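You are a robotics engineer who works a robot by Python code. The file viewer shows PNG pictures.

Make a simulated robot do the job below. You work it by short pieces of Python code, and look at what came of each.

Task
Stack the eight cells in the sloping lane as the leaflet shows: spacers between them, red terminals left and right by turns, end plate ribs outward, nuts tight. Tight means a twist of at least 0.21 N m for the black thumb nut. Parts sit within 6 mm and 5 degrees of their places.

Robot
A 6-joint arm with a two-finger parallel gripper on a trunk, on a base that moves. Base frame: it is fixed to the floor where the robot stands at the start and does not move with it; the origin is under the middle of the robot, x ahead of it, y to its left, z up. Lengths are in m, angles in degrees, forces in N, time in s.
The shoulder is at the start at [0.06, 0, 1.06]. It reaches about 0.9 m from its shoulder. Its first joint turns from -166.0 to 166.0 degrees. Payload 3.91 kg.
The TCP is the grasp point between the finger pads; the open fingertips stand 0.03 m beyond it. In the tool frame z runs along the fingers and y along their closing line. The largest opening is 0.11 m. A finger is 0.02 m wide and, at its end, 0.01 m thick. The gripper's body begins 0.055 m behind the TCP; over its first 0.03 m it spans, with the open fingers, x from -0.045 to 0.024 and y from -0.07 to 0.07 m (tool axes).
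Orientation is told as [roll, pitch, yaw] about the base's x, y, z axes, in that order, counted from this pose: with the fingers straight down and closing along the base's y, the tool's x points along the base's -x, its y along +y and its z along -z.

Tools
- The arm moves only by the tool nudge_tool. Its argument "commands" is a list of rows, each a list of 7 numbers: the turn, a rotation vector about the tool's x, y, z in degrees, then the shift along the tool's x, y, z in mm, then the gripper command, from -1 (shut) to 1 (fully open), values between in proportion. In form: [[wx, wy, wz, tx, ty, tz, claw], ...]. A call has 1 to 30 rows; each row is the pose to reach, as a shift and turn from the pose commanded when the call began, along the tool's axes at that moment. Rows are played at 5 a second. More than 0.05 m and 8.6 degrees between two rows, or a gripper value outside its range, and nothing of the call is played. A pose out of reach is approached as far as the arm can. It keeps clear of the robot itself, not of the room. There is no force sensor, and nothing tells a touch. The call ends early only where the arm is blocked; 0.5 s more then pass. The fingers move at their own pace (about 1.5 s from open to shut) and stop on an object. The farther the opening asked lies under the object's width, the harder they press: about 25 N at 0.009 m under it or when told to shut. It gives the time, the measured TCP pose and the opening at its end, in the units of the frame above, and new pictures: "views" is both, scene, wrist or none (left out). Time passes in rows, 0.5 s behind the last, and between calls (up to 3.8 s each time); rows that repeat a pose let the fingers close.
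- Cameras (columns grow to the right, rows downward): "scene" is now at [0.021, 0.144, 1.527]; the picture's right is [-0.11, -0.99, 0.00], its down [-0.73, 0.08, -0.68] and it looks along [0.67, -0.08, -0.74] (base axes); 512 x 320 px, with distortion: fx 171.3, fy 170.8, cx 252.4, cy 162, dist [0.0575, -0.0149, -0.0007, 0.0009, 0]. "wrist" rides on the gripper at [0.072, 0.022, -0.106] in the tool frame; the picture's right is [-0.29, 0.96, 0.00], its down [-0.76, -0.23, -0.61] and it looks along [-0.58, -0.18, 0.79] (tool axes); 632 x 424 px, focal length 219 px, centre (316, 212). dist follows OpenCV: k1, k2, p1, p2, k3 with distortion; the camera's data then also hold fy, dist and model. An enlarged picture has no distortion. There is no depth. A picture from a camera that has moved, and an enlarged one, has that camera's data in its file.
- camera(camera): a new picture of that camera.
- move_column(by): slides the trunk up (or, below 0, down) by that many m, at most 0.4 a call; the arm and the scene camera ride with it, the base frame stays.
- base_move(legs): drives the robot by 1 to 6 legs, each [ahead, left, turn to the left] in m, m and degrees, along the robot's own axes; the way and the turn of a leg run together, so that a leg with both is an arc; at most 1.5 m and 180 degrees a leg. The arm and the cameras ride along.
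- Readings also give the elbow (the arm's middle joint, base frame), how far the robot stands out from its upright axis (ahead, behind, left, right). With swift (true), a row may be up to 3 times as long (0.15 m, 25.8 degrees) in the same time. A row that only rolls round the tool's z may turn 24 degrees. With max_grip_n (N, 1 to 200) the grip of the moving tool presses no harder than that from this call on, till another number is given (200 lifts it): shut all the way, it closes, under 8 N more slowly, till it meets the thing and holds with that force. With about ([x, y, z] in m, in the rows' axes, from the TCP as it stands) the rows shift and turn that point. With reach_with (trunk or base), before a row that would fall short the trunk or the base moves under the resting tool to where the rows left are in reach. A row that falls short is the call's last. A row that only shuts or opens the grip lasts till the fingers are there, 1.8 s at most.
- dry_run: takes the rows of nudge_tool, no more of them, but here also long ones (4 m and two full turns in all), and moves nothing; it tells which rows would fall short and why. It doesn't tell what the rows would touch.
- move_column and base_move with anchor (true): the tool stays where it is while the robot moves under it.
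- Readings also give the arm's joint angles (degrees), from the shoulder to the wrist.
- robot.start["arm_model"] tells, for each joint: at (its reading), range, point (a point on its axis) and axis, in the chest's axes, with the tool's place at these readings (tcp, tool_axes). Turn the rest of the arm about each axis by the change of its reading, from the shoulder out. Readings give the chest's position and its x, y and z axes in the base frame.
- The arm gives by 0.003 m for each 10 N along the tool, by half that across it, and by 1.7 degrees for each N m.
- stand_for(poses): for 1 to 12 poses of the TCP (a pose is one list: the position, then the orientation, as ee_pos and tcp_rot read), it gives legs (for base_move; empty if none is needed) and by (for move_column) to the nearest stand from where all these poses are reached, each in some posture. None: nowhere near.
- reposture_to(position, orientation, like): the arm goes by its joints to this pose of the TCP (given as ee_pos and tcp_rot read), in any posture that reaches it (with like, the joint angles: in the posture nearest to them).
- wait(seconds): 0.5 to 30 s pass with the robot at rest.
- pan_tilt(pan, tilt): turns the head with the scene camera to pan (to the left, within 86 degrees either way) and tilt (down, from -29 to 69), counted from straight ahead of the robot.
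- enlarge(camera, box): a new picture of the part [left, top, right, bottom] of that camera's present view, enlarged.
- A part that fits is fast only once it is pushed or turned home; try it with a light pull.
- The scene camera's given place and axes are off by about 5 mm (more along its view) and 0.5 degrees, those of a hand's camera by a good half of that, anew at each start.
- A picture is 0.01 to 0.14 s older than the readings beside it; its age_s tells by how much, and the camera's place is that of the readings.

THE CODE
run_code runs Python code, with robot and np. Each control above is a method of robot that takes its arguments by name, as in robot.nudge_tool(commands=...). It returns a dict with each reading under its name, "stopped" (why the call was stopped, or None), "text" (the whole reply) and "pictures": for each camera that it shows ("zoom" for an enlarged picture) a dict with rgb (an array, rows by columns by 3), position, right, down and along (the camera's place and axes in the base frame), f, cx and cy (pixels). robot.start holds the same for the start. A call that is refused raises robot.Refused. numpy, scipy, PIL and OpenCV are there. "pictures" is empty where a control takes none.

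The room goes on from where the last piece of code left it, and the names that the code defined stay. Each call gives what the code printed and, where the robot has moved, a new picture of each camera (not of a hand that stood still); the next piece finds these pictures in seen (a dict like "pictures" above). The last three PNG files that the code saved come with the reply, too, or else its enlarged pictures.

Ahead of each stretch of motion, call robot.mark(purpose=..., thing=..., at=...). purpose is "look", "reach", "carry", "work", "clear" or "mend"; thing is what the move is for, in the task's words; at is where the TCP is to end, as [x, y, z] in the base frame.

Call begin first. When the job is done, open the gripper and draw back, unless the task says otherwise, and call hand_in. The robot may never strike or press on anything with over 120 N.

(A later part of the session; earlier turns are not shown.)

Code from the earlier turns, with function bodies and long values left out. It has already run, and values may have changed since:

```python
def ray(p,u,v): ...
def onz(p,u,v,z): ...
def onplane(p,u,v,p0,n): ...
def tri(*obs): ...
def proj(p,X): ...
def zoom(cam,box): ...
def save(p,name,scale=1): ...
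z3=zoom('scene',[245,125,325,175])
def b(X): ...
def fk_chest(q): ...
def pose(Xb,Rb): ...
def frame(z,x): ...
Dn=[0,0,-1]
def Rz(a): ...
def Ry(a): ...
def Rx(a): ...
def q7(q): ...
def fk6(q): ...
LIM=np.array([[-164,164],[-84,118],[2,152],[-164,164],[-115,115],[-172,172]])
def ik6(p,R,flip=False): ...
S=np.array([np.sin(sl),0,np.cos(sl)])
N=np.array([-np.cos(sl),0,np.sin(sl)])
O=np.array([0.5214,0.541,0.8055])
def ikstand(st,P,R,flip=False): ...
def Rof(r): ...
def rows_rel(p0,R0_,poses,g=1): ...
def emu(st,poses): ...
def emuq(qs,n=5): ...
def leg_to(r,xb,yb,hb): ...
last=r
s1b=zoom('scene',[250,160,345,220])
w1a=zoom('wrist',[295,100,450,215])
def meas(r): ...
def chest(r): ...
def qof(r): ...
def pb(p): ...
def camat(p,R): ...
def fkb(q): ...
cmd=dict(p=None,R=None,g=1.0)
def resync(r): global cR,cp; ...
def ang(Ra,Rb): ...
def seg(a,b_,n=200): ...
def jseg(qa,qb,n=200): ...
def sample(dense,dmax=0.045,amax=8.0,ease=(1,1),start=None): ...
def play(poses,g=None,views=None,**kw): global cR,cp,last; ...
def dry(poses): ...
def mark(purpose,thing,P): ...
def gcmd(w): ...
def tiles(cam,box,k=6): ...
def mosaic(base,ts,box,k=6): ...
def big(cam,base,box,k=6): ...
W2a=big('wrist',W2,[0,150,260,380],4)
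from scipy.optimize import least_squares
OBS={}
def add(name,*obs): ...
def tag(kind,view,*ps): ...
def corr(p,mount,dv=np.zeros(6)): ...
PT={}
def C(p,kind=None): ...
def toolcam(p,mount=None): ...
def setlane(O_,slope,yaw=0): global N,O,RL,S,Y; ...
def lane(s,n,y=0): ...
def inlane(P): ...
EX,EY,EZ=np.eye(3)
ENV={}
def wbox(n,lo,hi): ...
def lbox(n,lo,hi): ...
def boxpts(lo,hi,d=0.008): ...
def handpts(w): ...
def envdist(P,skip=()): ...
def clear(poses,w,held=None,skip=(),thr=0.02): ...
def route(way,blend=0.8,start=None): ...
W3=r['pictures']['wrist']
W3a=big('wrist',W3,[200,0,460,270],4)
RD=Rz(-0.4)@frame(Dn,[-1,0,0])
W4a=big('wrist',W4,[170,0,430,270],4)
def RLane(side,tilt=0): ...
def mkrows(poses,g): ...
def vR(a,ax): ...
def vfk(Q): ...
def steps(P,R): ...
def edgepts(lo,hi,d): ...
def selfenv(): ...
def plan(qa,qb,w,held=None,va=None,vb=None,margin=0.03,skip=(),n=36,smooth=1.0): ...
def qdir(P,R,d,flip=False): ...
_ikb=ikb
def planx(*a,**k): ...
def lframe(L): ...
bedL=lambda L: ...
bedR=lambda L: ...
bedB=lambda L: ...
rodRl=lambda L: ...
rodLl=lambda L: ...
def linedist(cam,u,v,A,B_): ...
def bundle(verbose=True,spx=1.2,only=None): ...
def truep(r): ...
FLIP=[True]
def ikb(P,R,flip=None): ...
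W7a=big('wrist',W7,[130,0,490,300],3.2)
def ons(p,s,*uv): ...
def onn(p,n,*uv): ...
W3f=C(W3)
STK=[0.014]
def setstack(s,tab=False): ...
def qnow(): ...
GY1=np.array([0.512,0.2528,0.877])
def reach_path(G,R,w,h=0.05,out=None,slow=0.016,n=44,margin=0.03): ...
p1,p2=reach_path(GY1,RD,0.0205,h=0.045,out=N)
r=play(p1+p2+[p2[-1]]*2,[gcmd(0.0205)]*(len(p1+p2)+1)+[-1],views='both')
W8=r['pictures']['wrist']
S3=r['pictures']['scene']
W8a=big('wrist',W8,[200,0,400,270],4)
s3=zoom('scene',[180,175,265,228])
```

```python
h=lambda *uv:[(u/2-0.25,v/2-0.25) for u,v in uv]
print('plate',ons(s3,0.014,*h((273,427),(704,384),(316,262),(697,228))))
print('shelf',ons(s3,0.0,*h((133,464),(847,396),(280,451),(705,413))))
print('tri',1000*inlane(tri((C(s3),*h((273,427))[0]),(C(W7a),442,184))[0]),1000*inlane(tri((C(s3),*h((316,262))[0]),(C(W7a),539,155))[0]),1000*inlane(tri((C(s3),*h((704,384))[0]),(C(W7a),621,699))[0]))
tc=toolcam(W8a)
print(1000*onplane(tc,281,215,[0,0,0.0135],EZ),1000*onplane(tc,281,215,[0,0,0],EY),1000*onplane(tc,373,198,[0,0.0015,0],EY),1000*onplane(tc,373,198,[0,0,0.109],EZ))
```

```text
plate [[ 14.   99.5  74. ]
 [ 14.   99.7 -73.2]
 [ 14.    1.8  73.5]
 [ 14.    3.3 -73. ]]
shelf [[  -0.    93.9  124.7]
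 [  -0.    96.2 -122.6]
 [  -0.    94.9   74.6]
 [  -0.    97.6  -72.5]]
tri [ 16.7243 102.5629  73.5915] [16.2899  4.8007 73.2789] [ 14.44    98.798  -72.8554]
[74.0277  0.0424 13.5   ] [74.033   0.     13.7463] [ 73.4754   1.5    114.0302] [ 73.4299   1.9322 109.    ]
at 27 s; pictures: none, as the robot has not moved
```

```python
def carry_path(T,Rt,held,w,lift=0.085,npre=0.08,ds=0.022,slow=0.018,dmax=0.045,amax=8.0,first=0.02,n=44,flip=False,margin=0.03):
    p0,R0_=cmd['p'],cmd['R'];up=p0+[0,0,lift];pre=T+npre*N+ds*S;d=(T-pre)/np.linalg.norm(T-pre)
    qa,fl=qnow()
    mid=planx(_ikb(up,R0_,fl),_ikb(pre,Rt,flip),w,held,qdir(up,R0_,EZ,fl),qdir(pre,Rt,d,flip),n=n,margin=margin)
    s0=(p0+[0,0,first],R0_)
    p1=[(p0+[0,0,first*0.35],R0_),s0]+sample(seg(s0,(up,R0_),30)+mid,dmax=dmax,amax=amax,ease=(1,1),start=s0)
    p2=sample(seg((pre,Rt),(T,Rt)),dmax=slow,ease=(0,1),start=(pre,Rt))
    return p1,p2
ENV.pop('Y1',None)
heldY=([-0.074,-0.0013,0.0136],[0.074,0.0013,0.110])
Rt=RLane(-1,9.5);T=lane(0.0345,0.1085,0.0)
p1,p2=carry_path(T,Rt,heldY,0.003)
print(len(p1),len(p2),clear(p1+p2,0.003,heldY,thr=0.028),dry(p1+p2));print(plan.q[::20].round(0))
```

```text
19 6 {'fing:Y2': (np.float64(16.7), 0), 'held:bench': (np.float64(4.3), 0), 'held:Y2': (np.float64(26.5), 0), 'held:stack': (np.float64(1.1), 24), 'held:rodL': (np.float64(23.0), 20), 'held:rodR': (np.float64(23.0), 22), 'held:guideL': (np.float64(1.2), 23), 'held:guideR': (np.float64(1.2), 22), 'held:shelf': (np.float64(15.1), 24), 'fing:stack': (np.float64(4.2), 24), 'held:bed': (np.float64(-0.2), 24), 'fing:shelf': (np.float64(18.2), 24), 'held:back': (np.float64(14.8), 24)} every row is in reach
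[[  7.  29.  97.   0.  54.  -6.]
 [  1.  24.  99.  -4.  57.  -4.]
 [-10.  18. 105. -12.  59.   0.]
 [-22.  13. 110. -20.  60.   8.]
 [-35.  11. 115. -28.  61.  16.]
 [-46.  12. 118. -36.  61.  26.]
 [-55.  14. 120. -45.  61.  35.]
 [-63.  18. 123. -56.  60.  45.]
 [-69.  22. 126. -69.  57.  53.]
 [-72.  26. 128. -84.  54.  60.]]
at 27 s; pictures: scene, wrist
```

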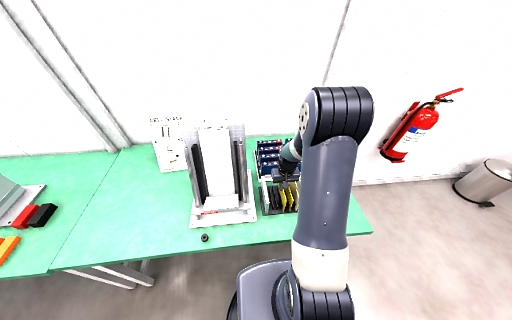

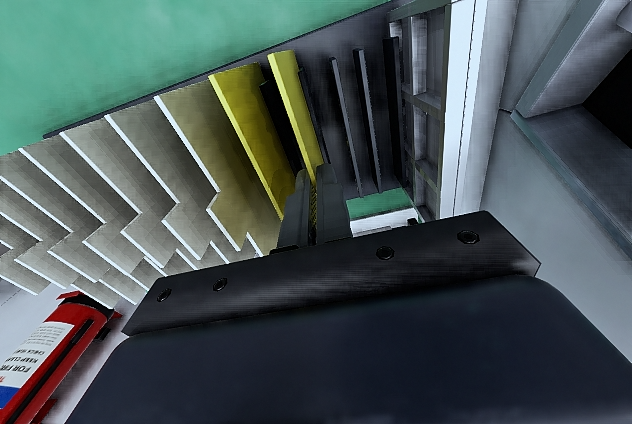

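```python
mark('carry','yellow sheet',T)
r=play(p1+p2,-1,views='wrist');print(1000*inlane(truep(r)),1000*inlane(T))
def snap(r,name,box=[130,0,490,300],k=3.2,fn='a.png'):
    W=r['pictures']['wrist'];tag('w',name,W);a=big('wrist',W,box,k);tag('w',name,a);save(a,fn);return a
W9a=snap(r,'W9')
```

```text
t 32.5 pos [0.4351 0.5328 0.8896] err mm [-0.4 -0.4 -0.2] deg [-0.08  0.23 -0.09] w 0.0021 q [ -56.    45.   122.3 -115.2   50.    76. ] cz 1.06
[[ 34.1377 108.8109  -0.4202]
 [ 34.5333 108.8652   0.0092]
 [ 34.3548 107.423    1.5808]] [ 34.5 108.5  -0. ]
at 33 s; pictures: scene, wrist, a.png
```

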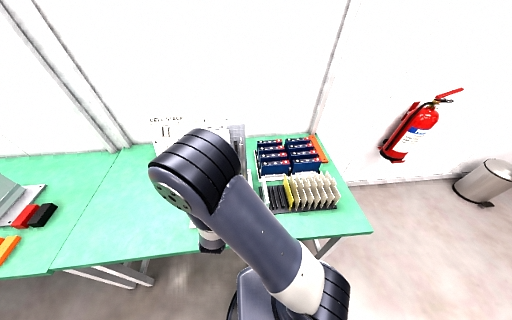

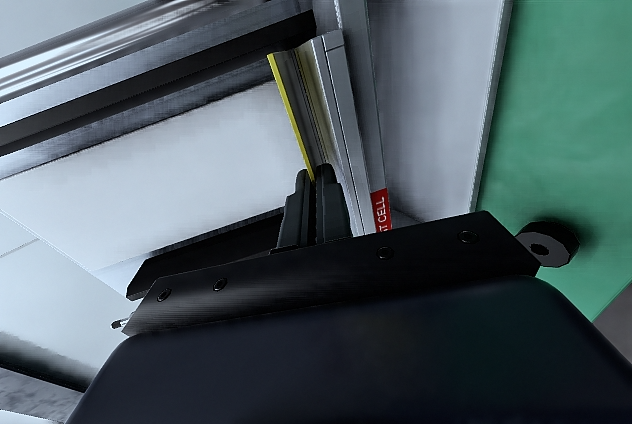

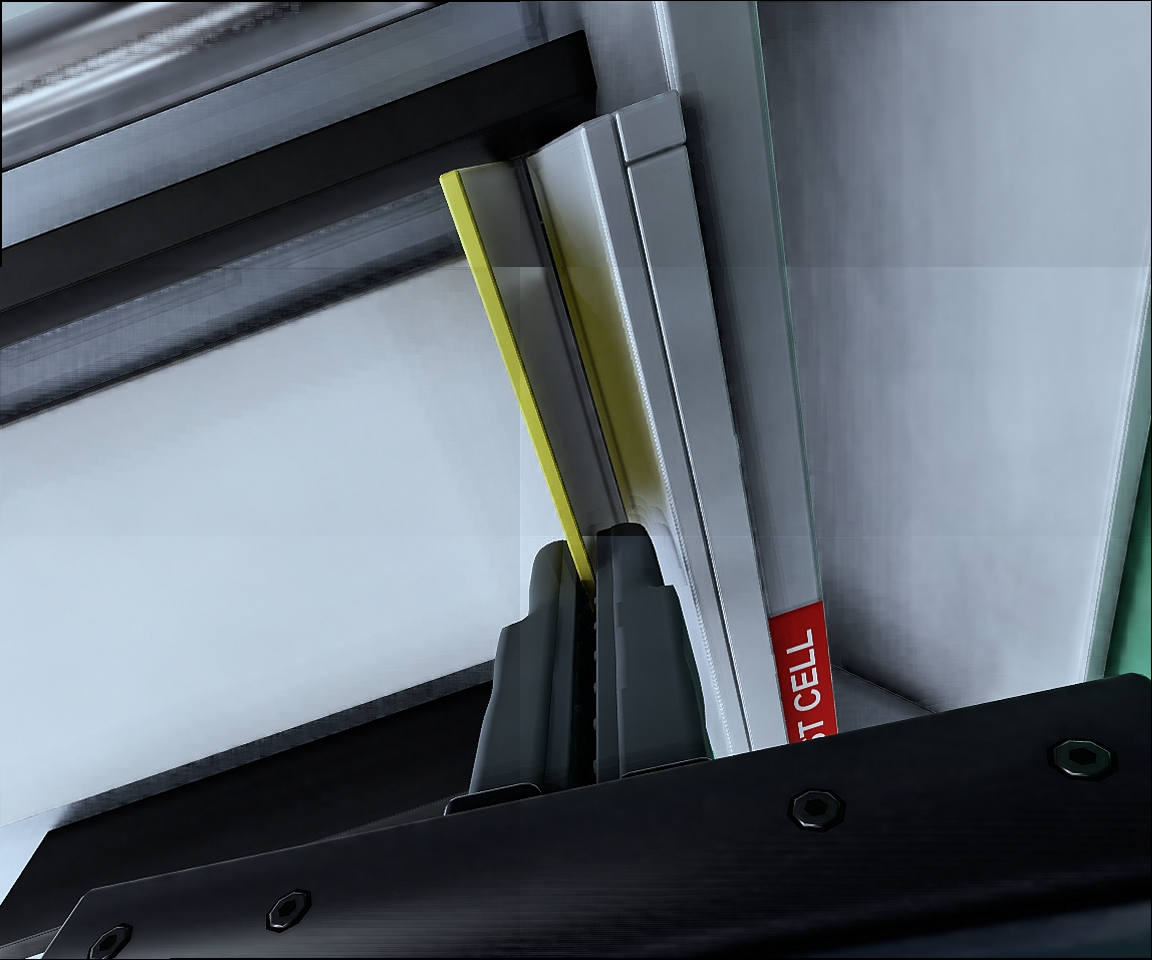

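```python
def release_path(depth,wait=2,step=0.008,ds0=0.0):
    p0,R=cmd['p']+ds0*S,cmd['R'];e=p0+N*(depth+0.006)
    return [(p0,R)]*wait+sample(seg((p0,R),(e,R)),dmax=step,ease=(1,0),start=(p0,R))+[(e+0.014*N+0.002*S,R),(e+0.026*N+0.006*S,R),(e+0.031*N+0.008*S,R)]
out=release_path(0.017)
mark('clear','yellow sheet',out[-1][0])
r=play(out,gcmd(0.0085),views='wrist');print(1000*inlane(truep(r)),1000*inlane(cmd['p']))
W10a=snap(r,'W10')
```

```text
t 35.5 pos [0.3897 0.5338 0.9193] err mm [0.1 0.2 0.1] deg [-0.08  0.23 -0.09] w 0.0085 q [ -64.3   38.   127.  -104.7   51.1   72.3] cz 1.06
[[ 42.6543 162.4673   0.202 ]
 [ 42.3439 161.6909  -0.5176]
 [ 43.6867 161.4611  -0.8053]] [ 42.5 162.5  -0. ]
at 36 s; pictures: scene, wrist, a.png
```

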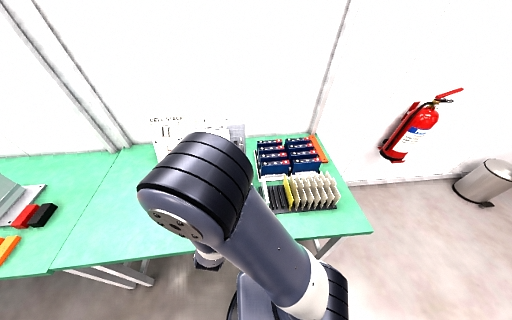

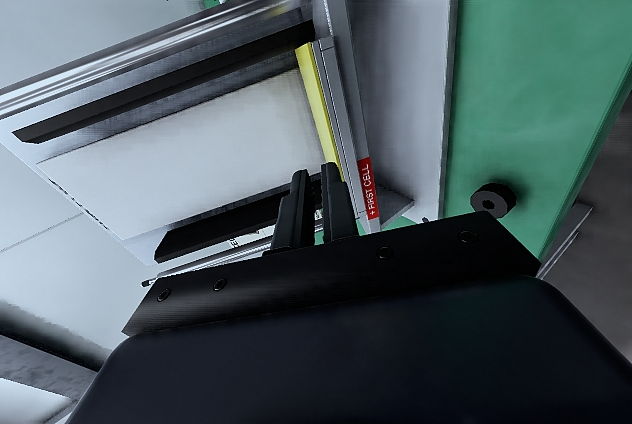

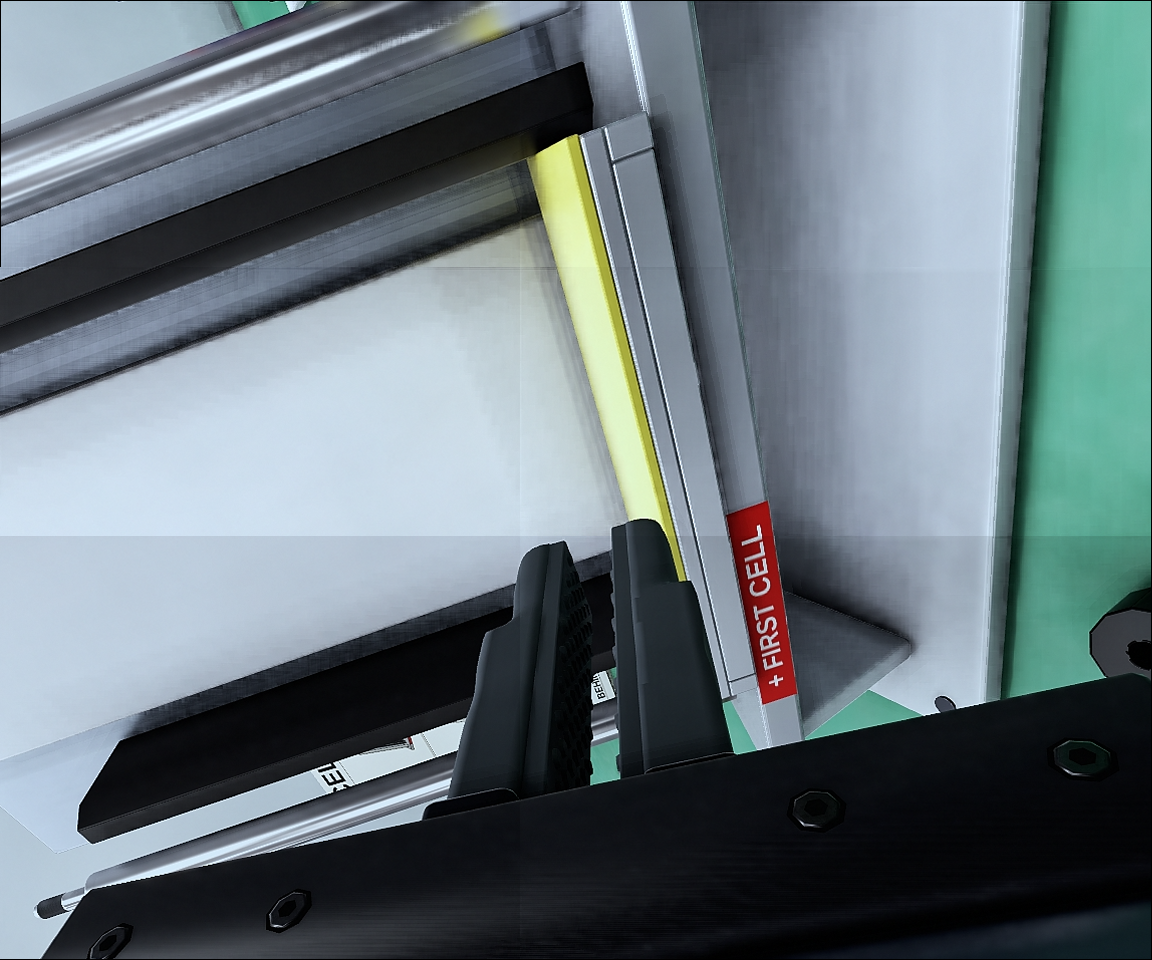

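```python
setstack(0.0165)
RCp=Rz(-0.4)@frame(Dn,EY);RCm=Rz(-0.4)@frame(Dn,-EY)
GC=np.array([0.6628,0.2552,0.872])
p1,p2=reach_path(GC,RCp,0.042,h=0.05,out=N)
print(len(p1),len(p2),clear(p1+p2,0.042,thr=0.028),dry(p1+p2));print(plan.q[::20].round(0))
```

```text
24 4 {'fing:L1': (np.float64(6.6), 25), 'fing:L2': (np.float64(7.7), 27)} every row is in reach
[[ -65.   38.  127. -105.   51.   73.]
 [ -64.   34.  127.  -96.   52.   72.]
 [ -57.   29.  125.  -83.   54.   70.]
 [ -46.   24.  121.  -69.   55.   67.]
 [ -34.   21.  116.  -56.   57.   63.]
 [ -21.   21.  108.  -43.   58.   61.]
 [ -10.   24.   99.  -31.   60.   61.]
 [  -2.   30.   88.  -21.   62.   65.]
 [   3.   39.   77.  -11.   64.   73.]
 [   5.   47.   68.   -3.   65.   81.]]
at 36 s; pictures: scene, wrist
```

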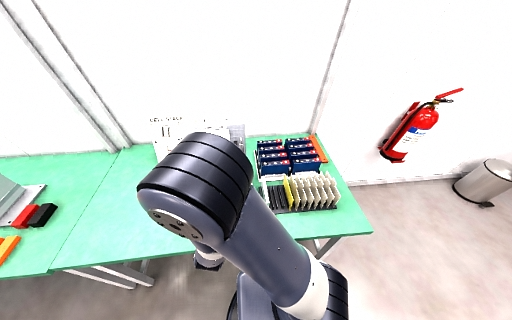

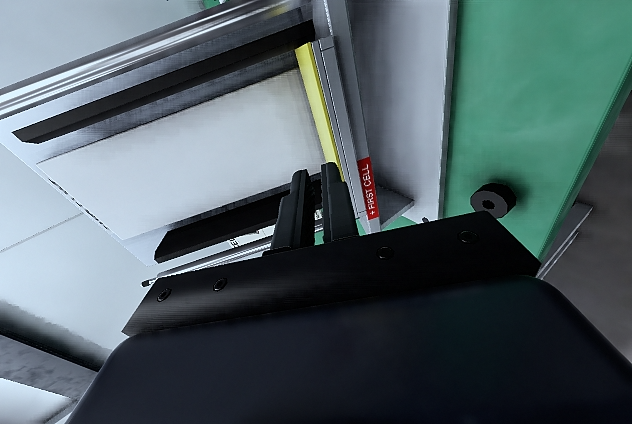

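```python
mark('reach','cell',GC)
r=play(p1,gcmd(0.042),views='both')
W11a=snap(r,'W11',[150,0,632,300],2.6)
tag('s','S4',r['pictures']['scene']);s4=zoom('scene',[180,175,265,228]);tag('s','S4',s4);save(s4,'b.png',2)
```

```text
t 41.5 pos [0.6621 0.2535 0.9239] err mm [-0.7 -1.7  1.9] deg [ 0.2  0.2 -0.1] w 0.0427 q [ 4.9 52.3 64.4  0.2 63.4 85.4] cz 1.06
at 41 s; pictures: scene, wrist, a.png, b.png
```

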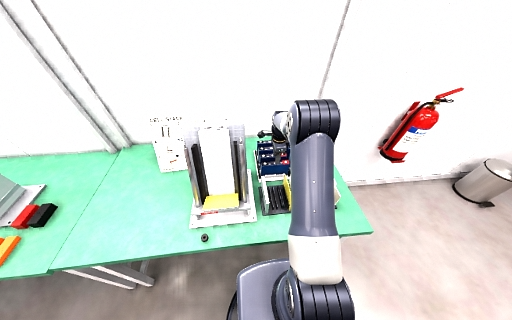

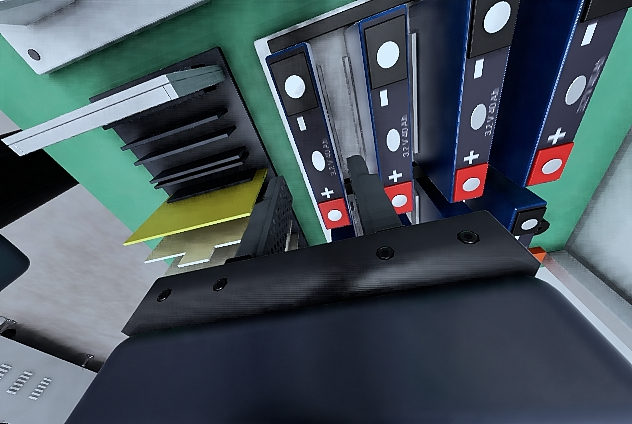

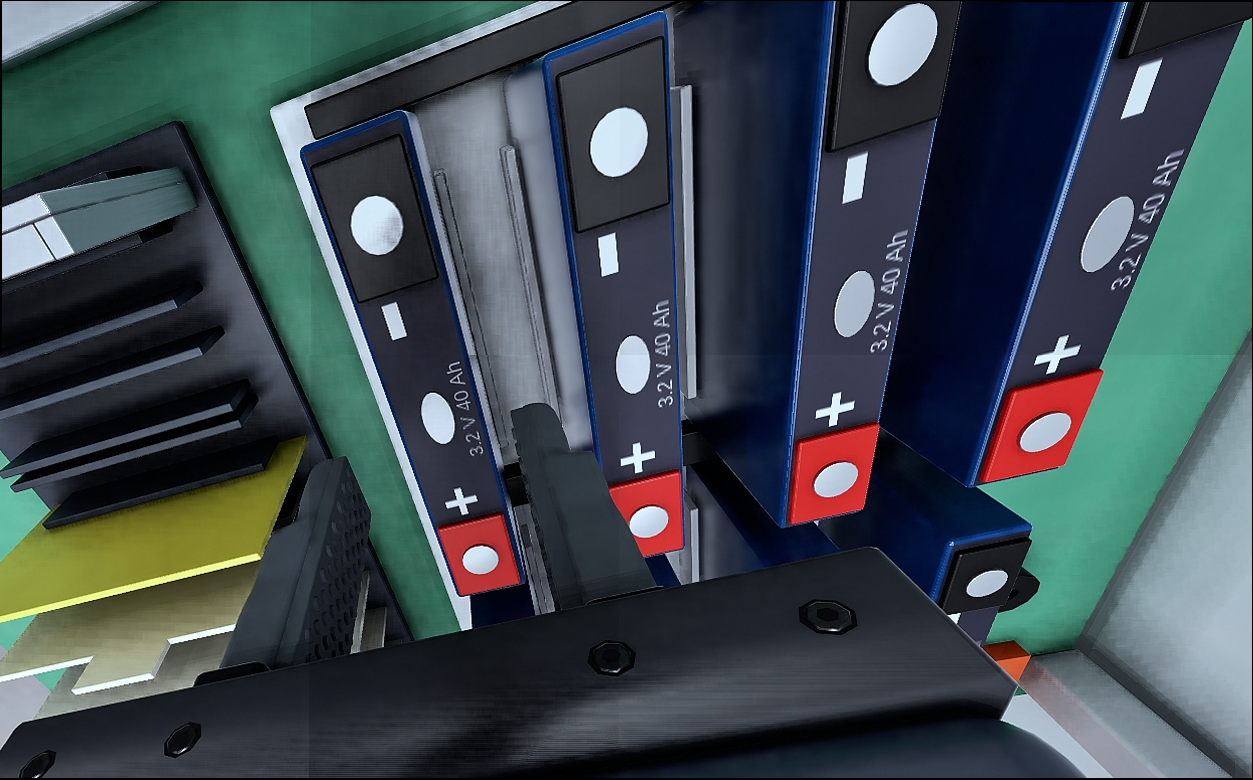

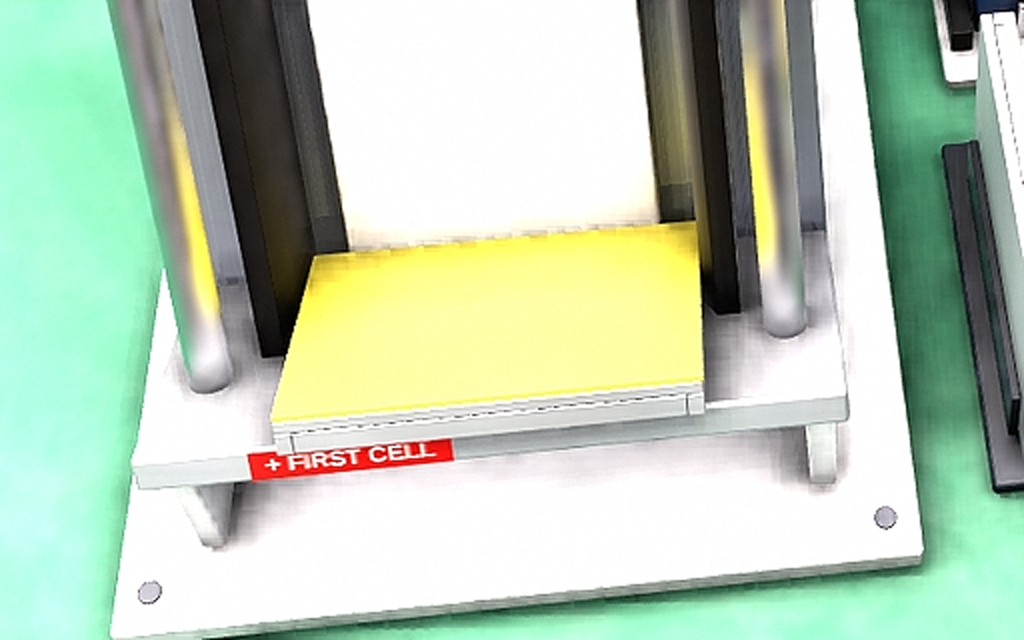

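```python
add('L1b',(W11a,377,225));add('L1r',(W11a,480,560));add('L2b',(W11a,619,142),(z3,74,112));add('L2r',(W11a,648,522));add('L3b',(W11a,903,44));add('L3r',(W11a,836,479),(z3,203,91));add('L4r',(W11a,1045,432),(z3,213,53));add('R4b',(W11a,989,583),(z3,277,65))
add('labR',(W10a,728,513));add('labL',(W10a,762,703));add('rodL',(W10a,38,912))
# drop weak points to keep the fit quick
for k in [k for k in OBS if k[0]=='P' and k not in('P1b',)]+['boltBR','rackFR']: OBS.pop(k)
bundle(only=['L','R','lab','rod'])
c=C(W11a)
for z in (0.864,0.866): print(z,[onz(c,u,v,z) for u,v in [(300,149),(413,110),(456,598),(525,586)]])
print('nut2',onz(c,1015,592,0.779))
print('sheet',ons(s4,0.017,*h((271,420),(703,378),(313,256),(699,222))))
```

```text
wrist [-1.7 -0.4  3.7] [ 0.01  0.12 -0.2 ] +- [0.2 0.4 0.8] [0.07 0.06 0.06] finger [55.6869  9.8288 29.6765]
scene [ 1.  -8.6  9.7] [0.07 0.16 0.27]
{'Ox': (0.5204, 0.0006), 'Oy': (0.5326, 0.0004), 'Oz': (0.8146, 0.0009), 'slope': (24.115, 0.0954), 'yaw': (-0.3305, 0.1254), 'bhw': (0.0592, 0.0002), 'blen': (0.3184, 0.001), 'ry': (0.1047, 0.0002), 'rn': (0.0502, 0.0005), 'rlen': (0.2979, 0.0009), 'rr': (0.0079, 0.0001), 'gin': (0.0754, 0.0006), 'gn': (0.05, 0.001), 'glen': (0.2662, 0.0009), 'shn': (0.0932, 0.0008), 'shw': (0.1241, 0.0008), 'bn': (-0.0118, 0.0007)}
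{'bedBL': [0.2, 0.5, 0.9], 'bedBR': [0.3, 0.4, 0.2], 'bedTL': [-0.1, -0.7, 1.1], 'bedTR': [0.5, -0.3, -1.6], 'rodR': [0.0, 0.2, 0.3], 'rodL': [-0.4, -0.1, -0.2], 'shelfFL': [0.1, -0.6, -0.8], 'shelfFR': [-0.8, -0.6, -0.6], 'gRtopBi': [-0.1, 0.3, 0.1], 'gLtopBi': [0.1, 0.3, -0.1]} [0.0, -0.3, -1.2, -0.2, 0.1, 0.2, 0.2, 0.1, 0.1, 0.1, -0.1, -0.1, 0.2, 0.0, 0.1, 0.2, -0.1, -0.1, -0.0, 0.0, -0.1, -0.5, 0.1, -0.1, 0.2, 0.2]
rodR [0.5957 0.4276 1.1073] [ 298.2   50.4 -104.5] [0.5 0.4 0.8] [1.3, 2.0, 0.8, 0.6, 0.7]
rodL [0.5965 0.6367 1.1069] [297.6  50.5 104.6] [0.9 0.6 0.9] [0.1, 0.4, 1.0, 0.3]
R1r [0.6612 0.0322 0.8686] [ 108.  -109.1 -499.6] [0.7 0.9 1.1] [0.7, 1.4, 0.2]
R1b [0.6619 0.1401 0.8687] [ 108.1 -109.1 -391.7] [0.6 0.8 1.1] [1.1, 0.5, 0.5]
L1r [0.6623 0.2016 0.8684] [ 107.8 -109.2 -330.2] [0.5 0.6 1. ] [0.6, 0.8, 1.4, 0.6, 1.0, 0.7]
L1b [0.6631 0.3096 0.8686] [ 108.1 -109.3 -222.2] [0.5 0.5 1.2] [0.6, 0.8, 1.6, 0.4]
R2r [0.7188 0.0321 0.8689] [ 131.8 -161.5 -499.4] [0.8 0.9 1.2] [0.1, 0.4, 0.2]
R2b [0.7204 0.1372 0.8665] [ 129.9 -163.4 -394.2] [0.8 1.1 1.5] [1.3, 0.6]
R3r [0.7768 0.031  0.8685] [ 155.1 -214.7 -500.1] [0.9 1.3 1.5] [0.4, 0.2]
R3b [0.7786 0.1369 0.8663] [ 153.6 -216.6 -394.2] [0.9 1.1 1.5] [0.3, 0.2]
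L2r [0.7201 0.2008 0.868 ] [ 131.1 -162.2 -330.6] [0.6 1.  1.4] [0.1, 0.1, 0.1]
L3b [0.7792 0.3086 0.8681] [ 155.1 -215.5 -222.5] [0.9 0.6 1.5] [0.4, 1.2, 0.5]
labL [0.4349 0.6177 0.8517] [-1.3 93.7 84.6] [0.7 0.5 0.8] [0.3, 2.2, 1.3, 0.5, 1.4, 1.2]
labR [0.4343 0.5485 0.8516] [-1.5 93.8 15.4] [0.6 0.4 0.7] [0.3, 0.1, 1.6, 0.7, 1.7, 0.7]
L2b [0.7211 0.3091 0.868 ] [ 131.3 -162.5 -222.4] [0.7 0.6 2. ] [0.1, 0.2]
L3r [0.7788 0.2001 0.8675] [ 154.6 -215.9 -331. ] [1.1 1.1 1.6] [0.2, 0.5]
L4r [0.8372 0.1993 0.8672] [ 178.2 -269.4 -331.5] [1.6 1.2 1.7] [0.2, 0.7]
R4b [0.837  0.1372 0.8675] [ 178.6 -269.4 -393.5] [1.4 1.4 1.5] [0.4, 1.8]
{'S0': ([-0.1, 0.1, 0.2], [0.05, 0.0, 0.01]), 'S1': ([0.1, -0.1, -0.2], [-0.05, 0.01, -0.02]), 'W0': ([-0.0, 0.1, -0.0], [0.0, 0.01, 0.01]), 'W1': ([0.2, 0.3, 0.2], [0.06, -0.02, 0.02]), 'W10': ([-0.2, 0.4, -0.4], [-0.02, 0.03, 0.03]), 'W11': ([0.3, -0.7, 0.1], [-0.01, -0.01, 0.0]), 'W2': ([-0.5, -0.1, 0.4], [-0.09, 0.03, -0.02]), 'W3': ([-0.3, 1.2, -0.2], [0.02, 0.03, -0.0]), 'W4': ([0.1, -0.8, -0.4], [-0.02, -0.02, 0.01]), 'W5': ([0.4, -0.1, 0.3], [0.03, -0.04, 0.01])}
0.864 [array([0.6508, 0.329 , 0.864 ]), array([0.6783, 0.3281, 0.864 ]), array([0.6482, 0.1828, 0.864 ]), array([0.6747, 0.1812, 0.864 ])]
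0.866 [array([0.6512, 0.3289, 0.866 ]), array([0.6783, 0.3281, 0.866 ]), array([0.6486, 0.1845, 0.866 ]), array([0.6748, 0.1829, 0.866 ])]
nut2 [0.9395 0.0201 0.779 ]
sheet [[ 17.   98.9  74.1]
 [ 17.   99.4 -73.1]
 [ 17.    1.7  74.1]
 [ 17.    3.3 -73.9]]
at 41 s; pictures: none, as the robot has not moved
```

```python
CELLS=dict(L1=(0.6627,0.2556),L2=(0.7206,0.2550),L3=(0.7790,0.2544),L4=(0.8375,0.2536),R1=(0.6615,0.0862),R2=(0.7195,0.0855),R3=(0.7777,0.0848),R4=(0.8365,0.0840))
GC=np.array([*CELLS['L1'],0.872])+[0,0.0004,0]
p2=sample(seg((cmd['p'],cmd['R']),(GC,RCp)),dmax=0.018)
r=play(p2+[p2[-1]],[gcmd(0.042)]*len(p2)+[-1],views='wrist')
W12a=snap(r,'W12',[200,0,420,270],4)
```

```text
t 43.4 pos [0.6643 0.2549 0.8725] err mm [ 1.6 -1.1  0.5] deg [ 0.2  0.2 -0.1] w 0.0264 q [ 4.7 57.  65.4  0.2 57.7 85.5] cz 1.06
at 43 s; pictures: scene, wrist, a.png
```

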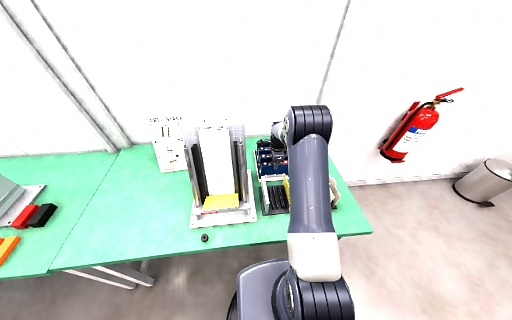

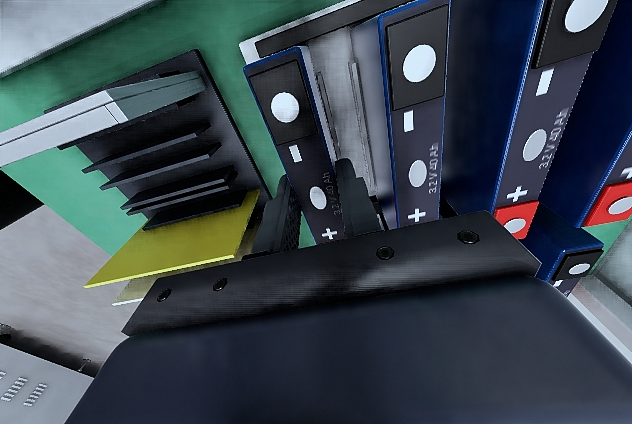

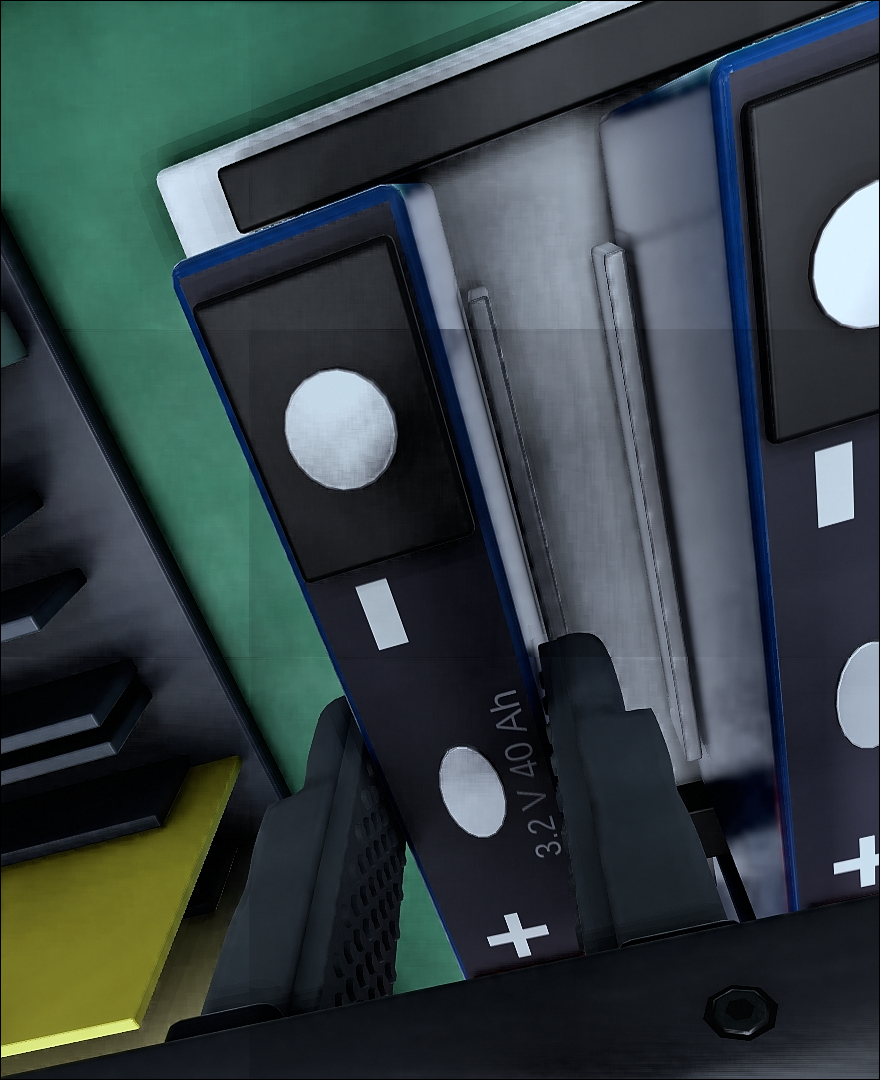

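```python
tc=toolcam(W12a)
print('term',1000*onplane(tc,341,429,[0,0,0],EY),1000*onplane(tc,341,429,[0,0,0.0041],EZ),'vent',1000*onplane(tc,472,791,[0,0,0],EY),1000*onplane(tc,472,791,[0,0,0.0085],EZ))
print('corners',1000*onplane(tc,172,266,[0,-0.0135,0],EY),1000*onplane(tc,395,182,[0,0.0135,0],EY))
tag('w','W12',W12a)
print('L2 bottom',onplane(C(W12a),601,120,[0.7206-0.0135,0,0],EX),onplane(C(W11a),507,78,[0.7206-0.0135,0,0],EX),'L2 top',onplane(C(W12a),710,68,[0.7206-0.0135,0,0],EX))
print('vent tri',tri((C(W12a),472,791),(C(W11a),436,418),(C(W2a),381,348),(C(z3),119,165)))
import inspect
LEVEL=[0.0]
def plan(qa,qb,w,held=None,va=None,vb=None,margin=0.03,skip=(),n=36,smooth=1.0):
    selfenv()
    pts=[edgepts([-0.01,-w/2-0.015,-0.055],[0.01,w/2+0.015,0.03],0.03),edgepts([-0.045,-0.075,-0.11],[0.03,0.075,-0.055],0.04),edgepts([0.055,0.002,-0.14],[0.105,0.045,-0.095],0.06),edgepts([-0.04,-0.04,-0.25],[0.04,0.04,-0.11],0.08)]
    if held is not None: pts.append(edgepts(*held,0.02))
    pts=np.vstack(pts);t=np.linspace(0,1,n)[:,None]
    from math import comb
    Bm=np.hstack([comb(5,k)*t**k*(1-t)**(5-k) for k in range(6)])
    names=[k for k in ENV if k not in skip];lo=np.array([ENV[k][1] for k in names],np.float32);hi=np.array([ENV[k][2] for k in names],np.float32);isl=np.array([ENV[k][0]=='l' for k in names])
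    def ctrl(x):
        c=np.linspace(qa,qb,6);c[2]+=x[:6];c[3]+=x[6:12]
        c[1]=qa+va/np.linalg.norm(va)*(8+abs(x[12])) if va is not None else (qa+c[2])/2
        c[4]=qb-vb/np.linalg.norm(vb)*(8+abs(x[13])) if vb is not None else (qb+c[3])/2
        return c
    def dist(Q):
        P,R,e,wc=vfk(Q);X=(P[:,None]+np.einsum('nij,kj->nki',R,pts)).astype(np.float32);out=np.empty((len(Q),len(names)))
        for m,Z in ((~isl,X),(isl,((X-O)@RL).astype(np.float32))):
            bl,bh=Z.min(1),Z.max(1)
            for j in np.where(m)[0]:
                g=np.linalg.norm(np.maximum(np.maximum(lo[j]-bh,bl-hi[j]),0),axis=1);out[:,j]=g;k=g<margin
                if k.any():
                    d=np.maximum(lo[j]-Z[k],Z[k]-hi[j]);out[k,j]=(np.sqrt((np.maximum(d,0)**2).sum(2))+np.minimum(d.max(2),0)).min(1)
        return out,P,R
    d0=dist(np.array([qa,qb]))[0]
    need=np.minimum(margin,np.minimum(d0[0]+0.12*t,d0[1]+0.12*(1-t)))
    def res(x):
        Q=Bm@ctrl(x);d,P,R=dist(Q);a,c=steps(P,R)
        lim=np.maximum(0,np.maximum(LIM[:,0]+[5,70,8,5,5,5]-Q,Q-LIM[:,1]+[5,5,12,5,5,5]))
        dq=np.abs(np.diff(Q,axis=0))/14
        return np.r_[a*1.2,c,dq.ravel()*0.5,np.maximum(need-d,0).ravel()*500,lim.ravel()*0.5,np.diff(P,2,axis=0).ravel()*150*smooth,LEVEL[0]*np.maximum(np.abs(R[:,2,0])-0.12,0)]
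    best=None
    for x0 in (np.zeros(14),np.r_[0,-15,10,0,0,0,0,-15,10,0,0,0,10,10]):
        s=least_squares(res,x0+0.01,x_scale=10,max_nfev=40,jac=lambda x:(lambda r0:np.stack([(res(x+0.05*np.eye(14)[k])-r0)/0.05 for k in range(14)],1))(res(x)))
        if best is None or s.cost<best.cost: best=s
    t=np.linspace(0,1,201)[1:,None];Q=np.hstack([comb(5,k)*t**k*(1-t)**(5-k) for k in range(6)])@ctrl(best.x)
    plan.q=Q;P,R,_,_=vfk(Q);return list(zip(P,R))
ENV.pop('L1',None)
heldC=([-0.074,-0.0135,0.0085],[0.074,0.0135,0.106])
LEVEL[0]=6
al=8.5;Rt=RLane(-1,al);T=lane(STK[0]+0.0325,0.1075,0.0)
p1,p2=carry_path(T,Rt,heldC,0.027,lift=0.09)
print(len(p1),len(p2),clear(p1+p2,0.027,heldC,thr=0.028),dry(p1+p2));print(plan.q[::20].round(0));print(np.array([R[2,0] for p,R in p1]).round(2))
```

```text
term [53.3263  0.      4.7576] [53.4346  0.122   4.1   ] vent [-0.2143  0.      7.1375] [-1.0911 -0.2474  8.5   ]
corners [ 72.995  -13.5     13.2336] [72.7797 13.5     2.867 ]
L2 bottom [0.7071 0.3291 0.7778] [0.7071 0.3282 0.7942] L2 top [0.7071 0.3294 0.8642]
vent tri (array([0.6627, 0.2567, 0.8667]), array([0.0015, 0.0004, 0.0003, 0.0015]))
30 6 {'fing:L2': (np.float64(15.6), 0), 'held:bench': (np.float64(3.3), 0), 'held:R1': (np.float64(21.6), 4), 'held:stack': (np.float64(3.5), 35), 'held:rodL': (np.float64(23.0), 31), 'held:rodR': (np.float64(23.0), 33), 'held:guideL': (np.float64(1.2), 35), 'held:guideR': (np.float64(1.2), 33), 'fing:stack': (np.float64(4.8), 35), 'held:bed': (np.float64(0.7), 35), 'held:shelf': (np.float64(20.0), 35), 'fing:shelf': (np.float64(21.3), 35), 'held:back': (np.float64(15.7), 35)} every row is in reach
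[[  5.  49.  63.   0.  69.  86.]
 [  3.  40.  64.  -3.  77.  83.]
 [ -1.  32.  74.  -8.  78.  76.]
 [ -8.  24.  85. -12.  76.  66.]
 [-17.  17.  95. -14.  73.  54.]
 [-28.  12. 104. -18.  69.  45.]
 [-41.  11. 111. -26.  66.  40.]
 [-53.  12. 117. -39.  62.  40.]
 [-64.  17. 123. -59.  58.  46.]
 [-69.  23. 127. -81.  55.  56.]]
[ 0.    0.    0.    0.   -0.01 -0.05 -0.1  -0.12 -0.13 -0.13 -0.13 -0.13 -0.12 -0.12 -0.11 -0.11 -0.11 -0.11 -0.11 -0.11 -0.11 -0.1  -0.1  -0.09
 -0.08 -0.07 -0.05 -0.03 -0.01 -0.  ]
at 43 s; pictures: scene, wrist
```

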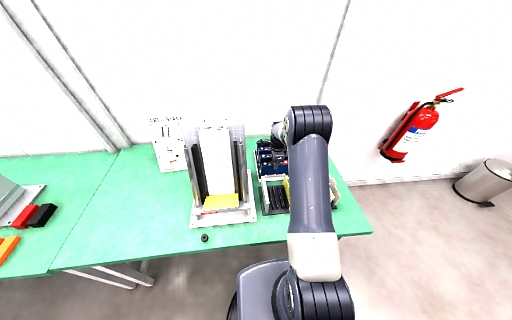

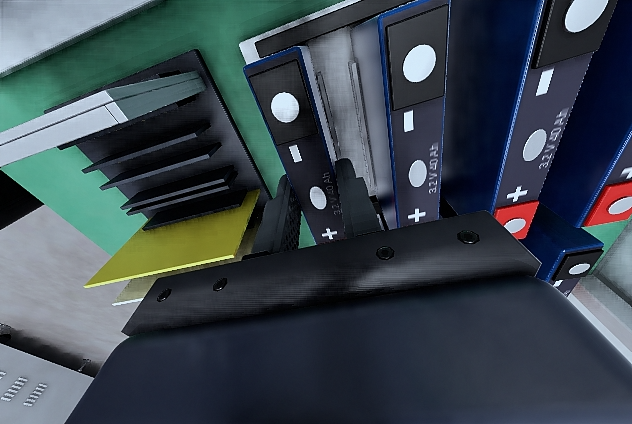

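```python
T=lane(STK[0]+0.0325,0.1075,-0.0005)
p1,p2=carry_path(T,Rt,heldC,0.027,lift=0.09)
mark('carry','cell',T)
r=play(p1,-1,views='wrist');print(1000*inlane(truep(r)),1000*inlane(cmd['p']))
W13a=snap(r,'W13',[200,0,420,270],4)
```

```text
t 50.4 pos [0.3786 0.5325 0.9564] err mm [ 0.3 -0.4  0.4] deg [-0.38  0.06  0.04] w 0.0264 q [-67.1  29.7 128.2 -96.7  51.3  63.6] cz 1.06
[[ 71.4692 187.4109  -0.8844]
 [ 71.3889 186.693   -0.4826]
 [ 70.4019 188.1455   0.9857]] [ 70.9922 187.4937  -0.4971]
at 50 s; pictures: scene, wrist, a.png
```

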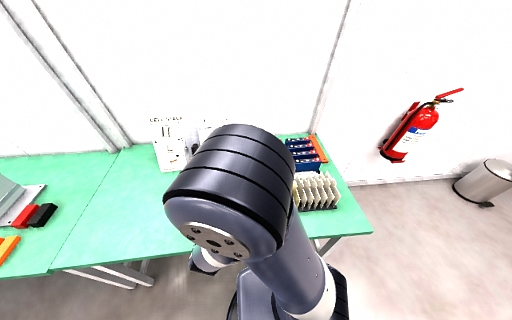

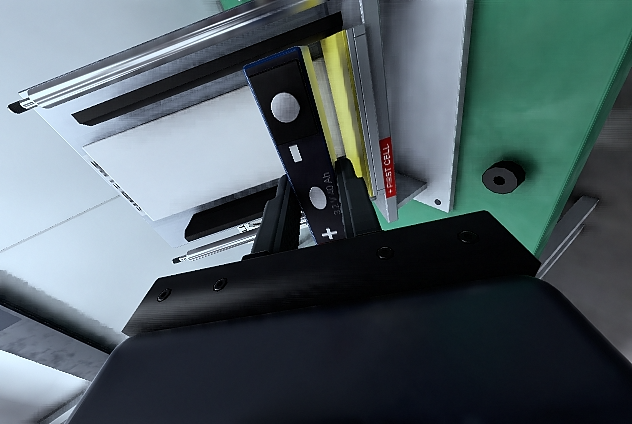

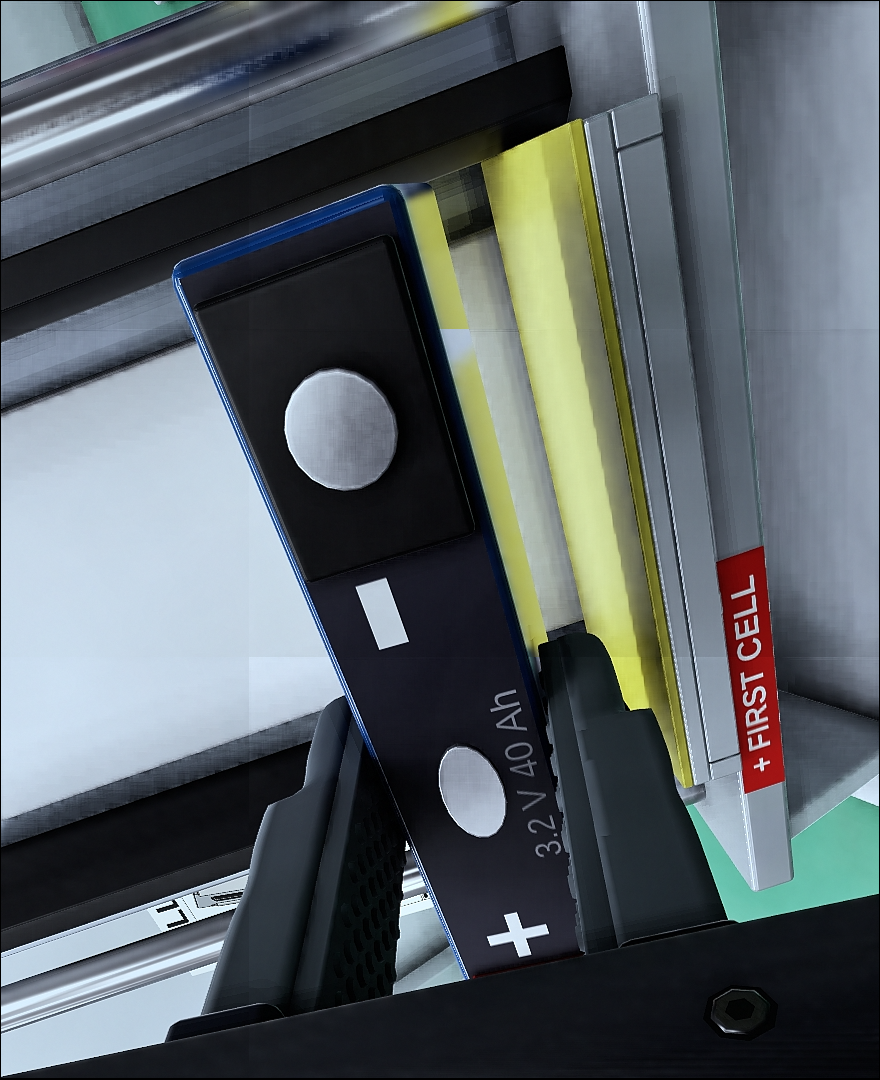

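```python
STK[0]=0.0168
T=lane(STK[0]+0.0312,0.1068,-0.0005)
p2=sample(seg((cmd['p'],cmd['R']),(T,Rt)),dmax=0.017)
r=play(p2,-1,views='wrist');print(1000*inlane(truep(r)),1000*inlane(cmd['p']))
W14a=snap(r,'W14',[200,0,420,270],4)
```

```text
t 52.1 pos [0.4422 0.5324 0.9014] err mm [-0.4 -0.1 -0.6] deg [-0.19  0.17 -0.13] w 0.0264 q [ -55.1   43.2  122.1 -114.9   50.    74. ] cz 1.06
[[ 47.2498 106.9     -0.6448]
 [ 48.3058 105.3389  -0.518 ]
 [ 48.2161 105.7906   1.0414]] [ 48.  106.8  -0.5]
at 52 s; pictures: scene, wrist, a.png
```

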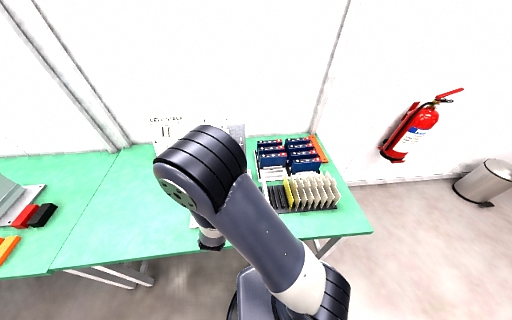

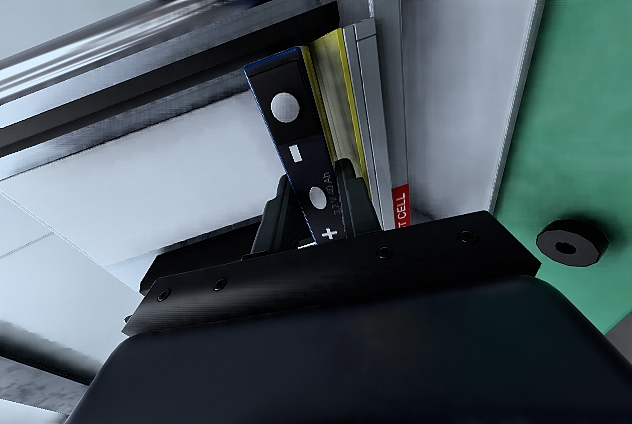

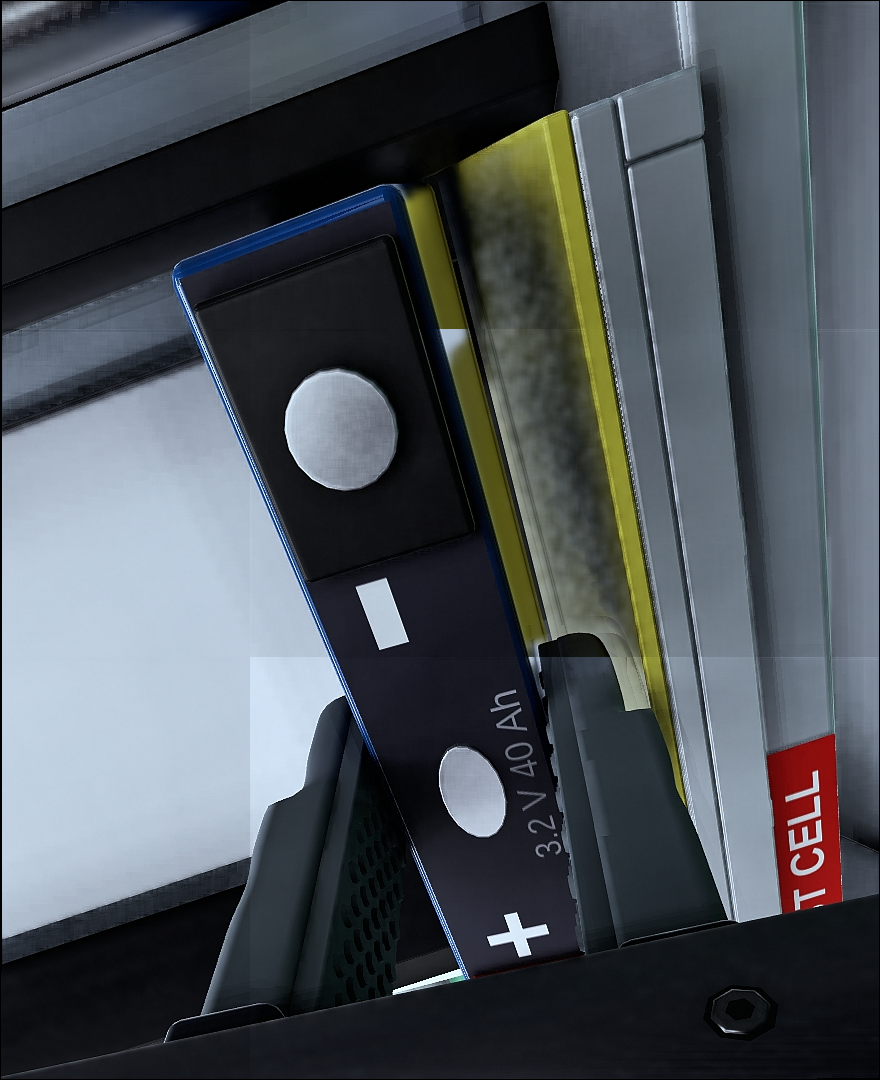

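```python
def release_path(depth,wait=1,step=0.008,ds0=0.0,far=True):
    p0,R=cmd['p']+ds0*S,cmd['R'];e=p0+N*(depth+0.006)
    tail=[(e+0.014*N+0.002*S,R),(e+0.026*N+0.006*S,R),(e+0.031*N+0.008*S,R)] if far else [(e+0.006*N,R)]
    return [(p0,R)]*wait+sample(seg((p0,R),(e,R)),dmax=step,ease=(1,0),start=(p0,R))+tail
out=release_path(0.023,wait=2,far=False)
mark('clear','cell',out[-1][0])
r=play(out,gcmd(0.032),views='wrist');print(1000*inlane(truep(r)),1000*inlane(cmd['p']))
W15a=snap(r,'W15',[200,0,420,270],4)
```

```text
t 54.3 pos [0.4116 0.5325 0.9182] err mm [ 1.  -0.3  1.9] deg [-0.19  0.17 -0.13] w 0.0317 q [ -60.6   39.4  125.3 -108.6   51.1   72.5] cz 1.06
[[ 50.1169 141.6141  -0.7517]
 [ 49.465  140.2639  -0.5989]
 [ 48.9916 141.9954  -1.101 ]] [ 48.  141.8  -0.5]
at 54 s; pictures: scene, wrist, a.png
```

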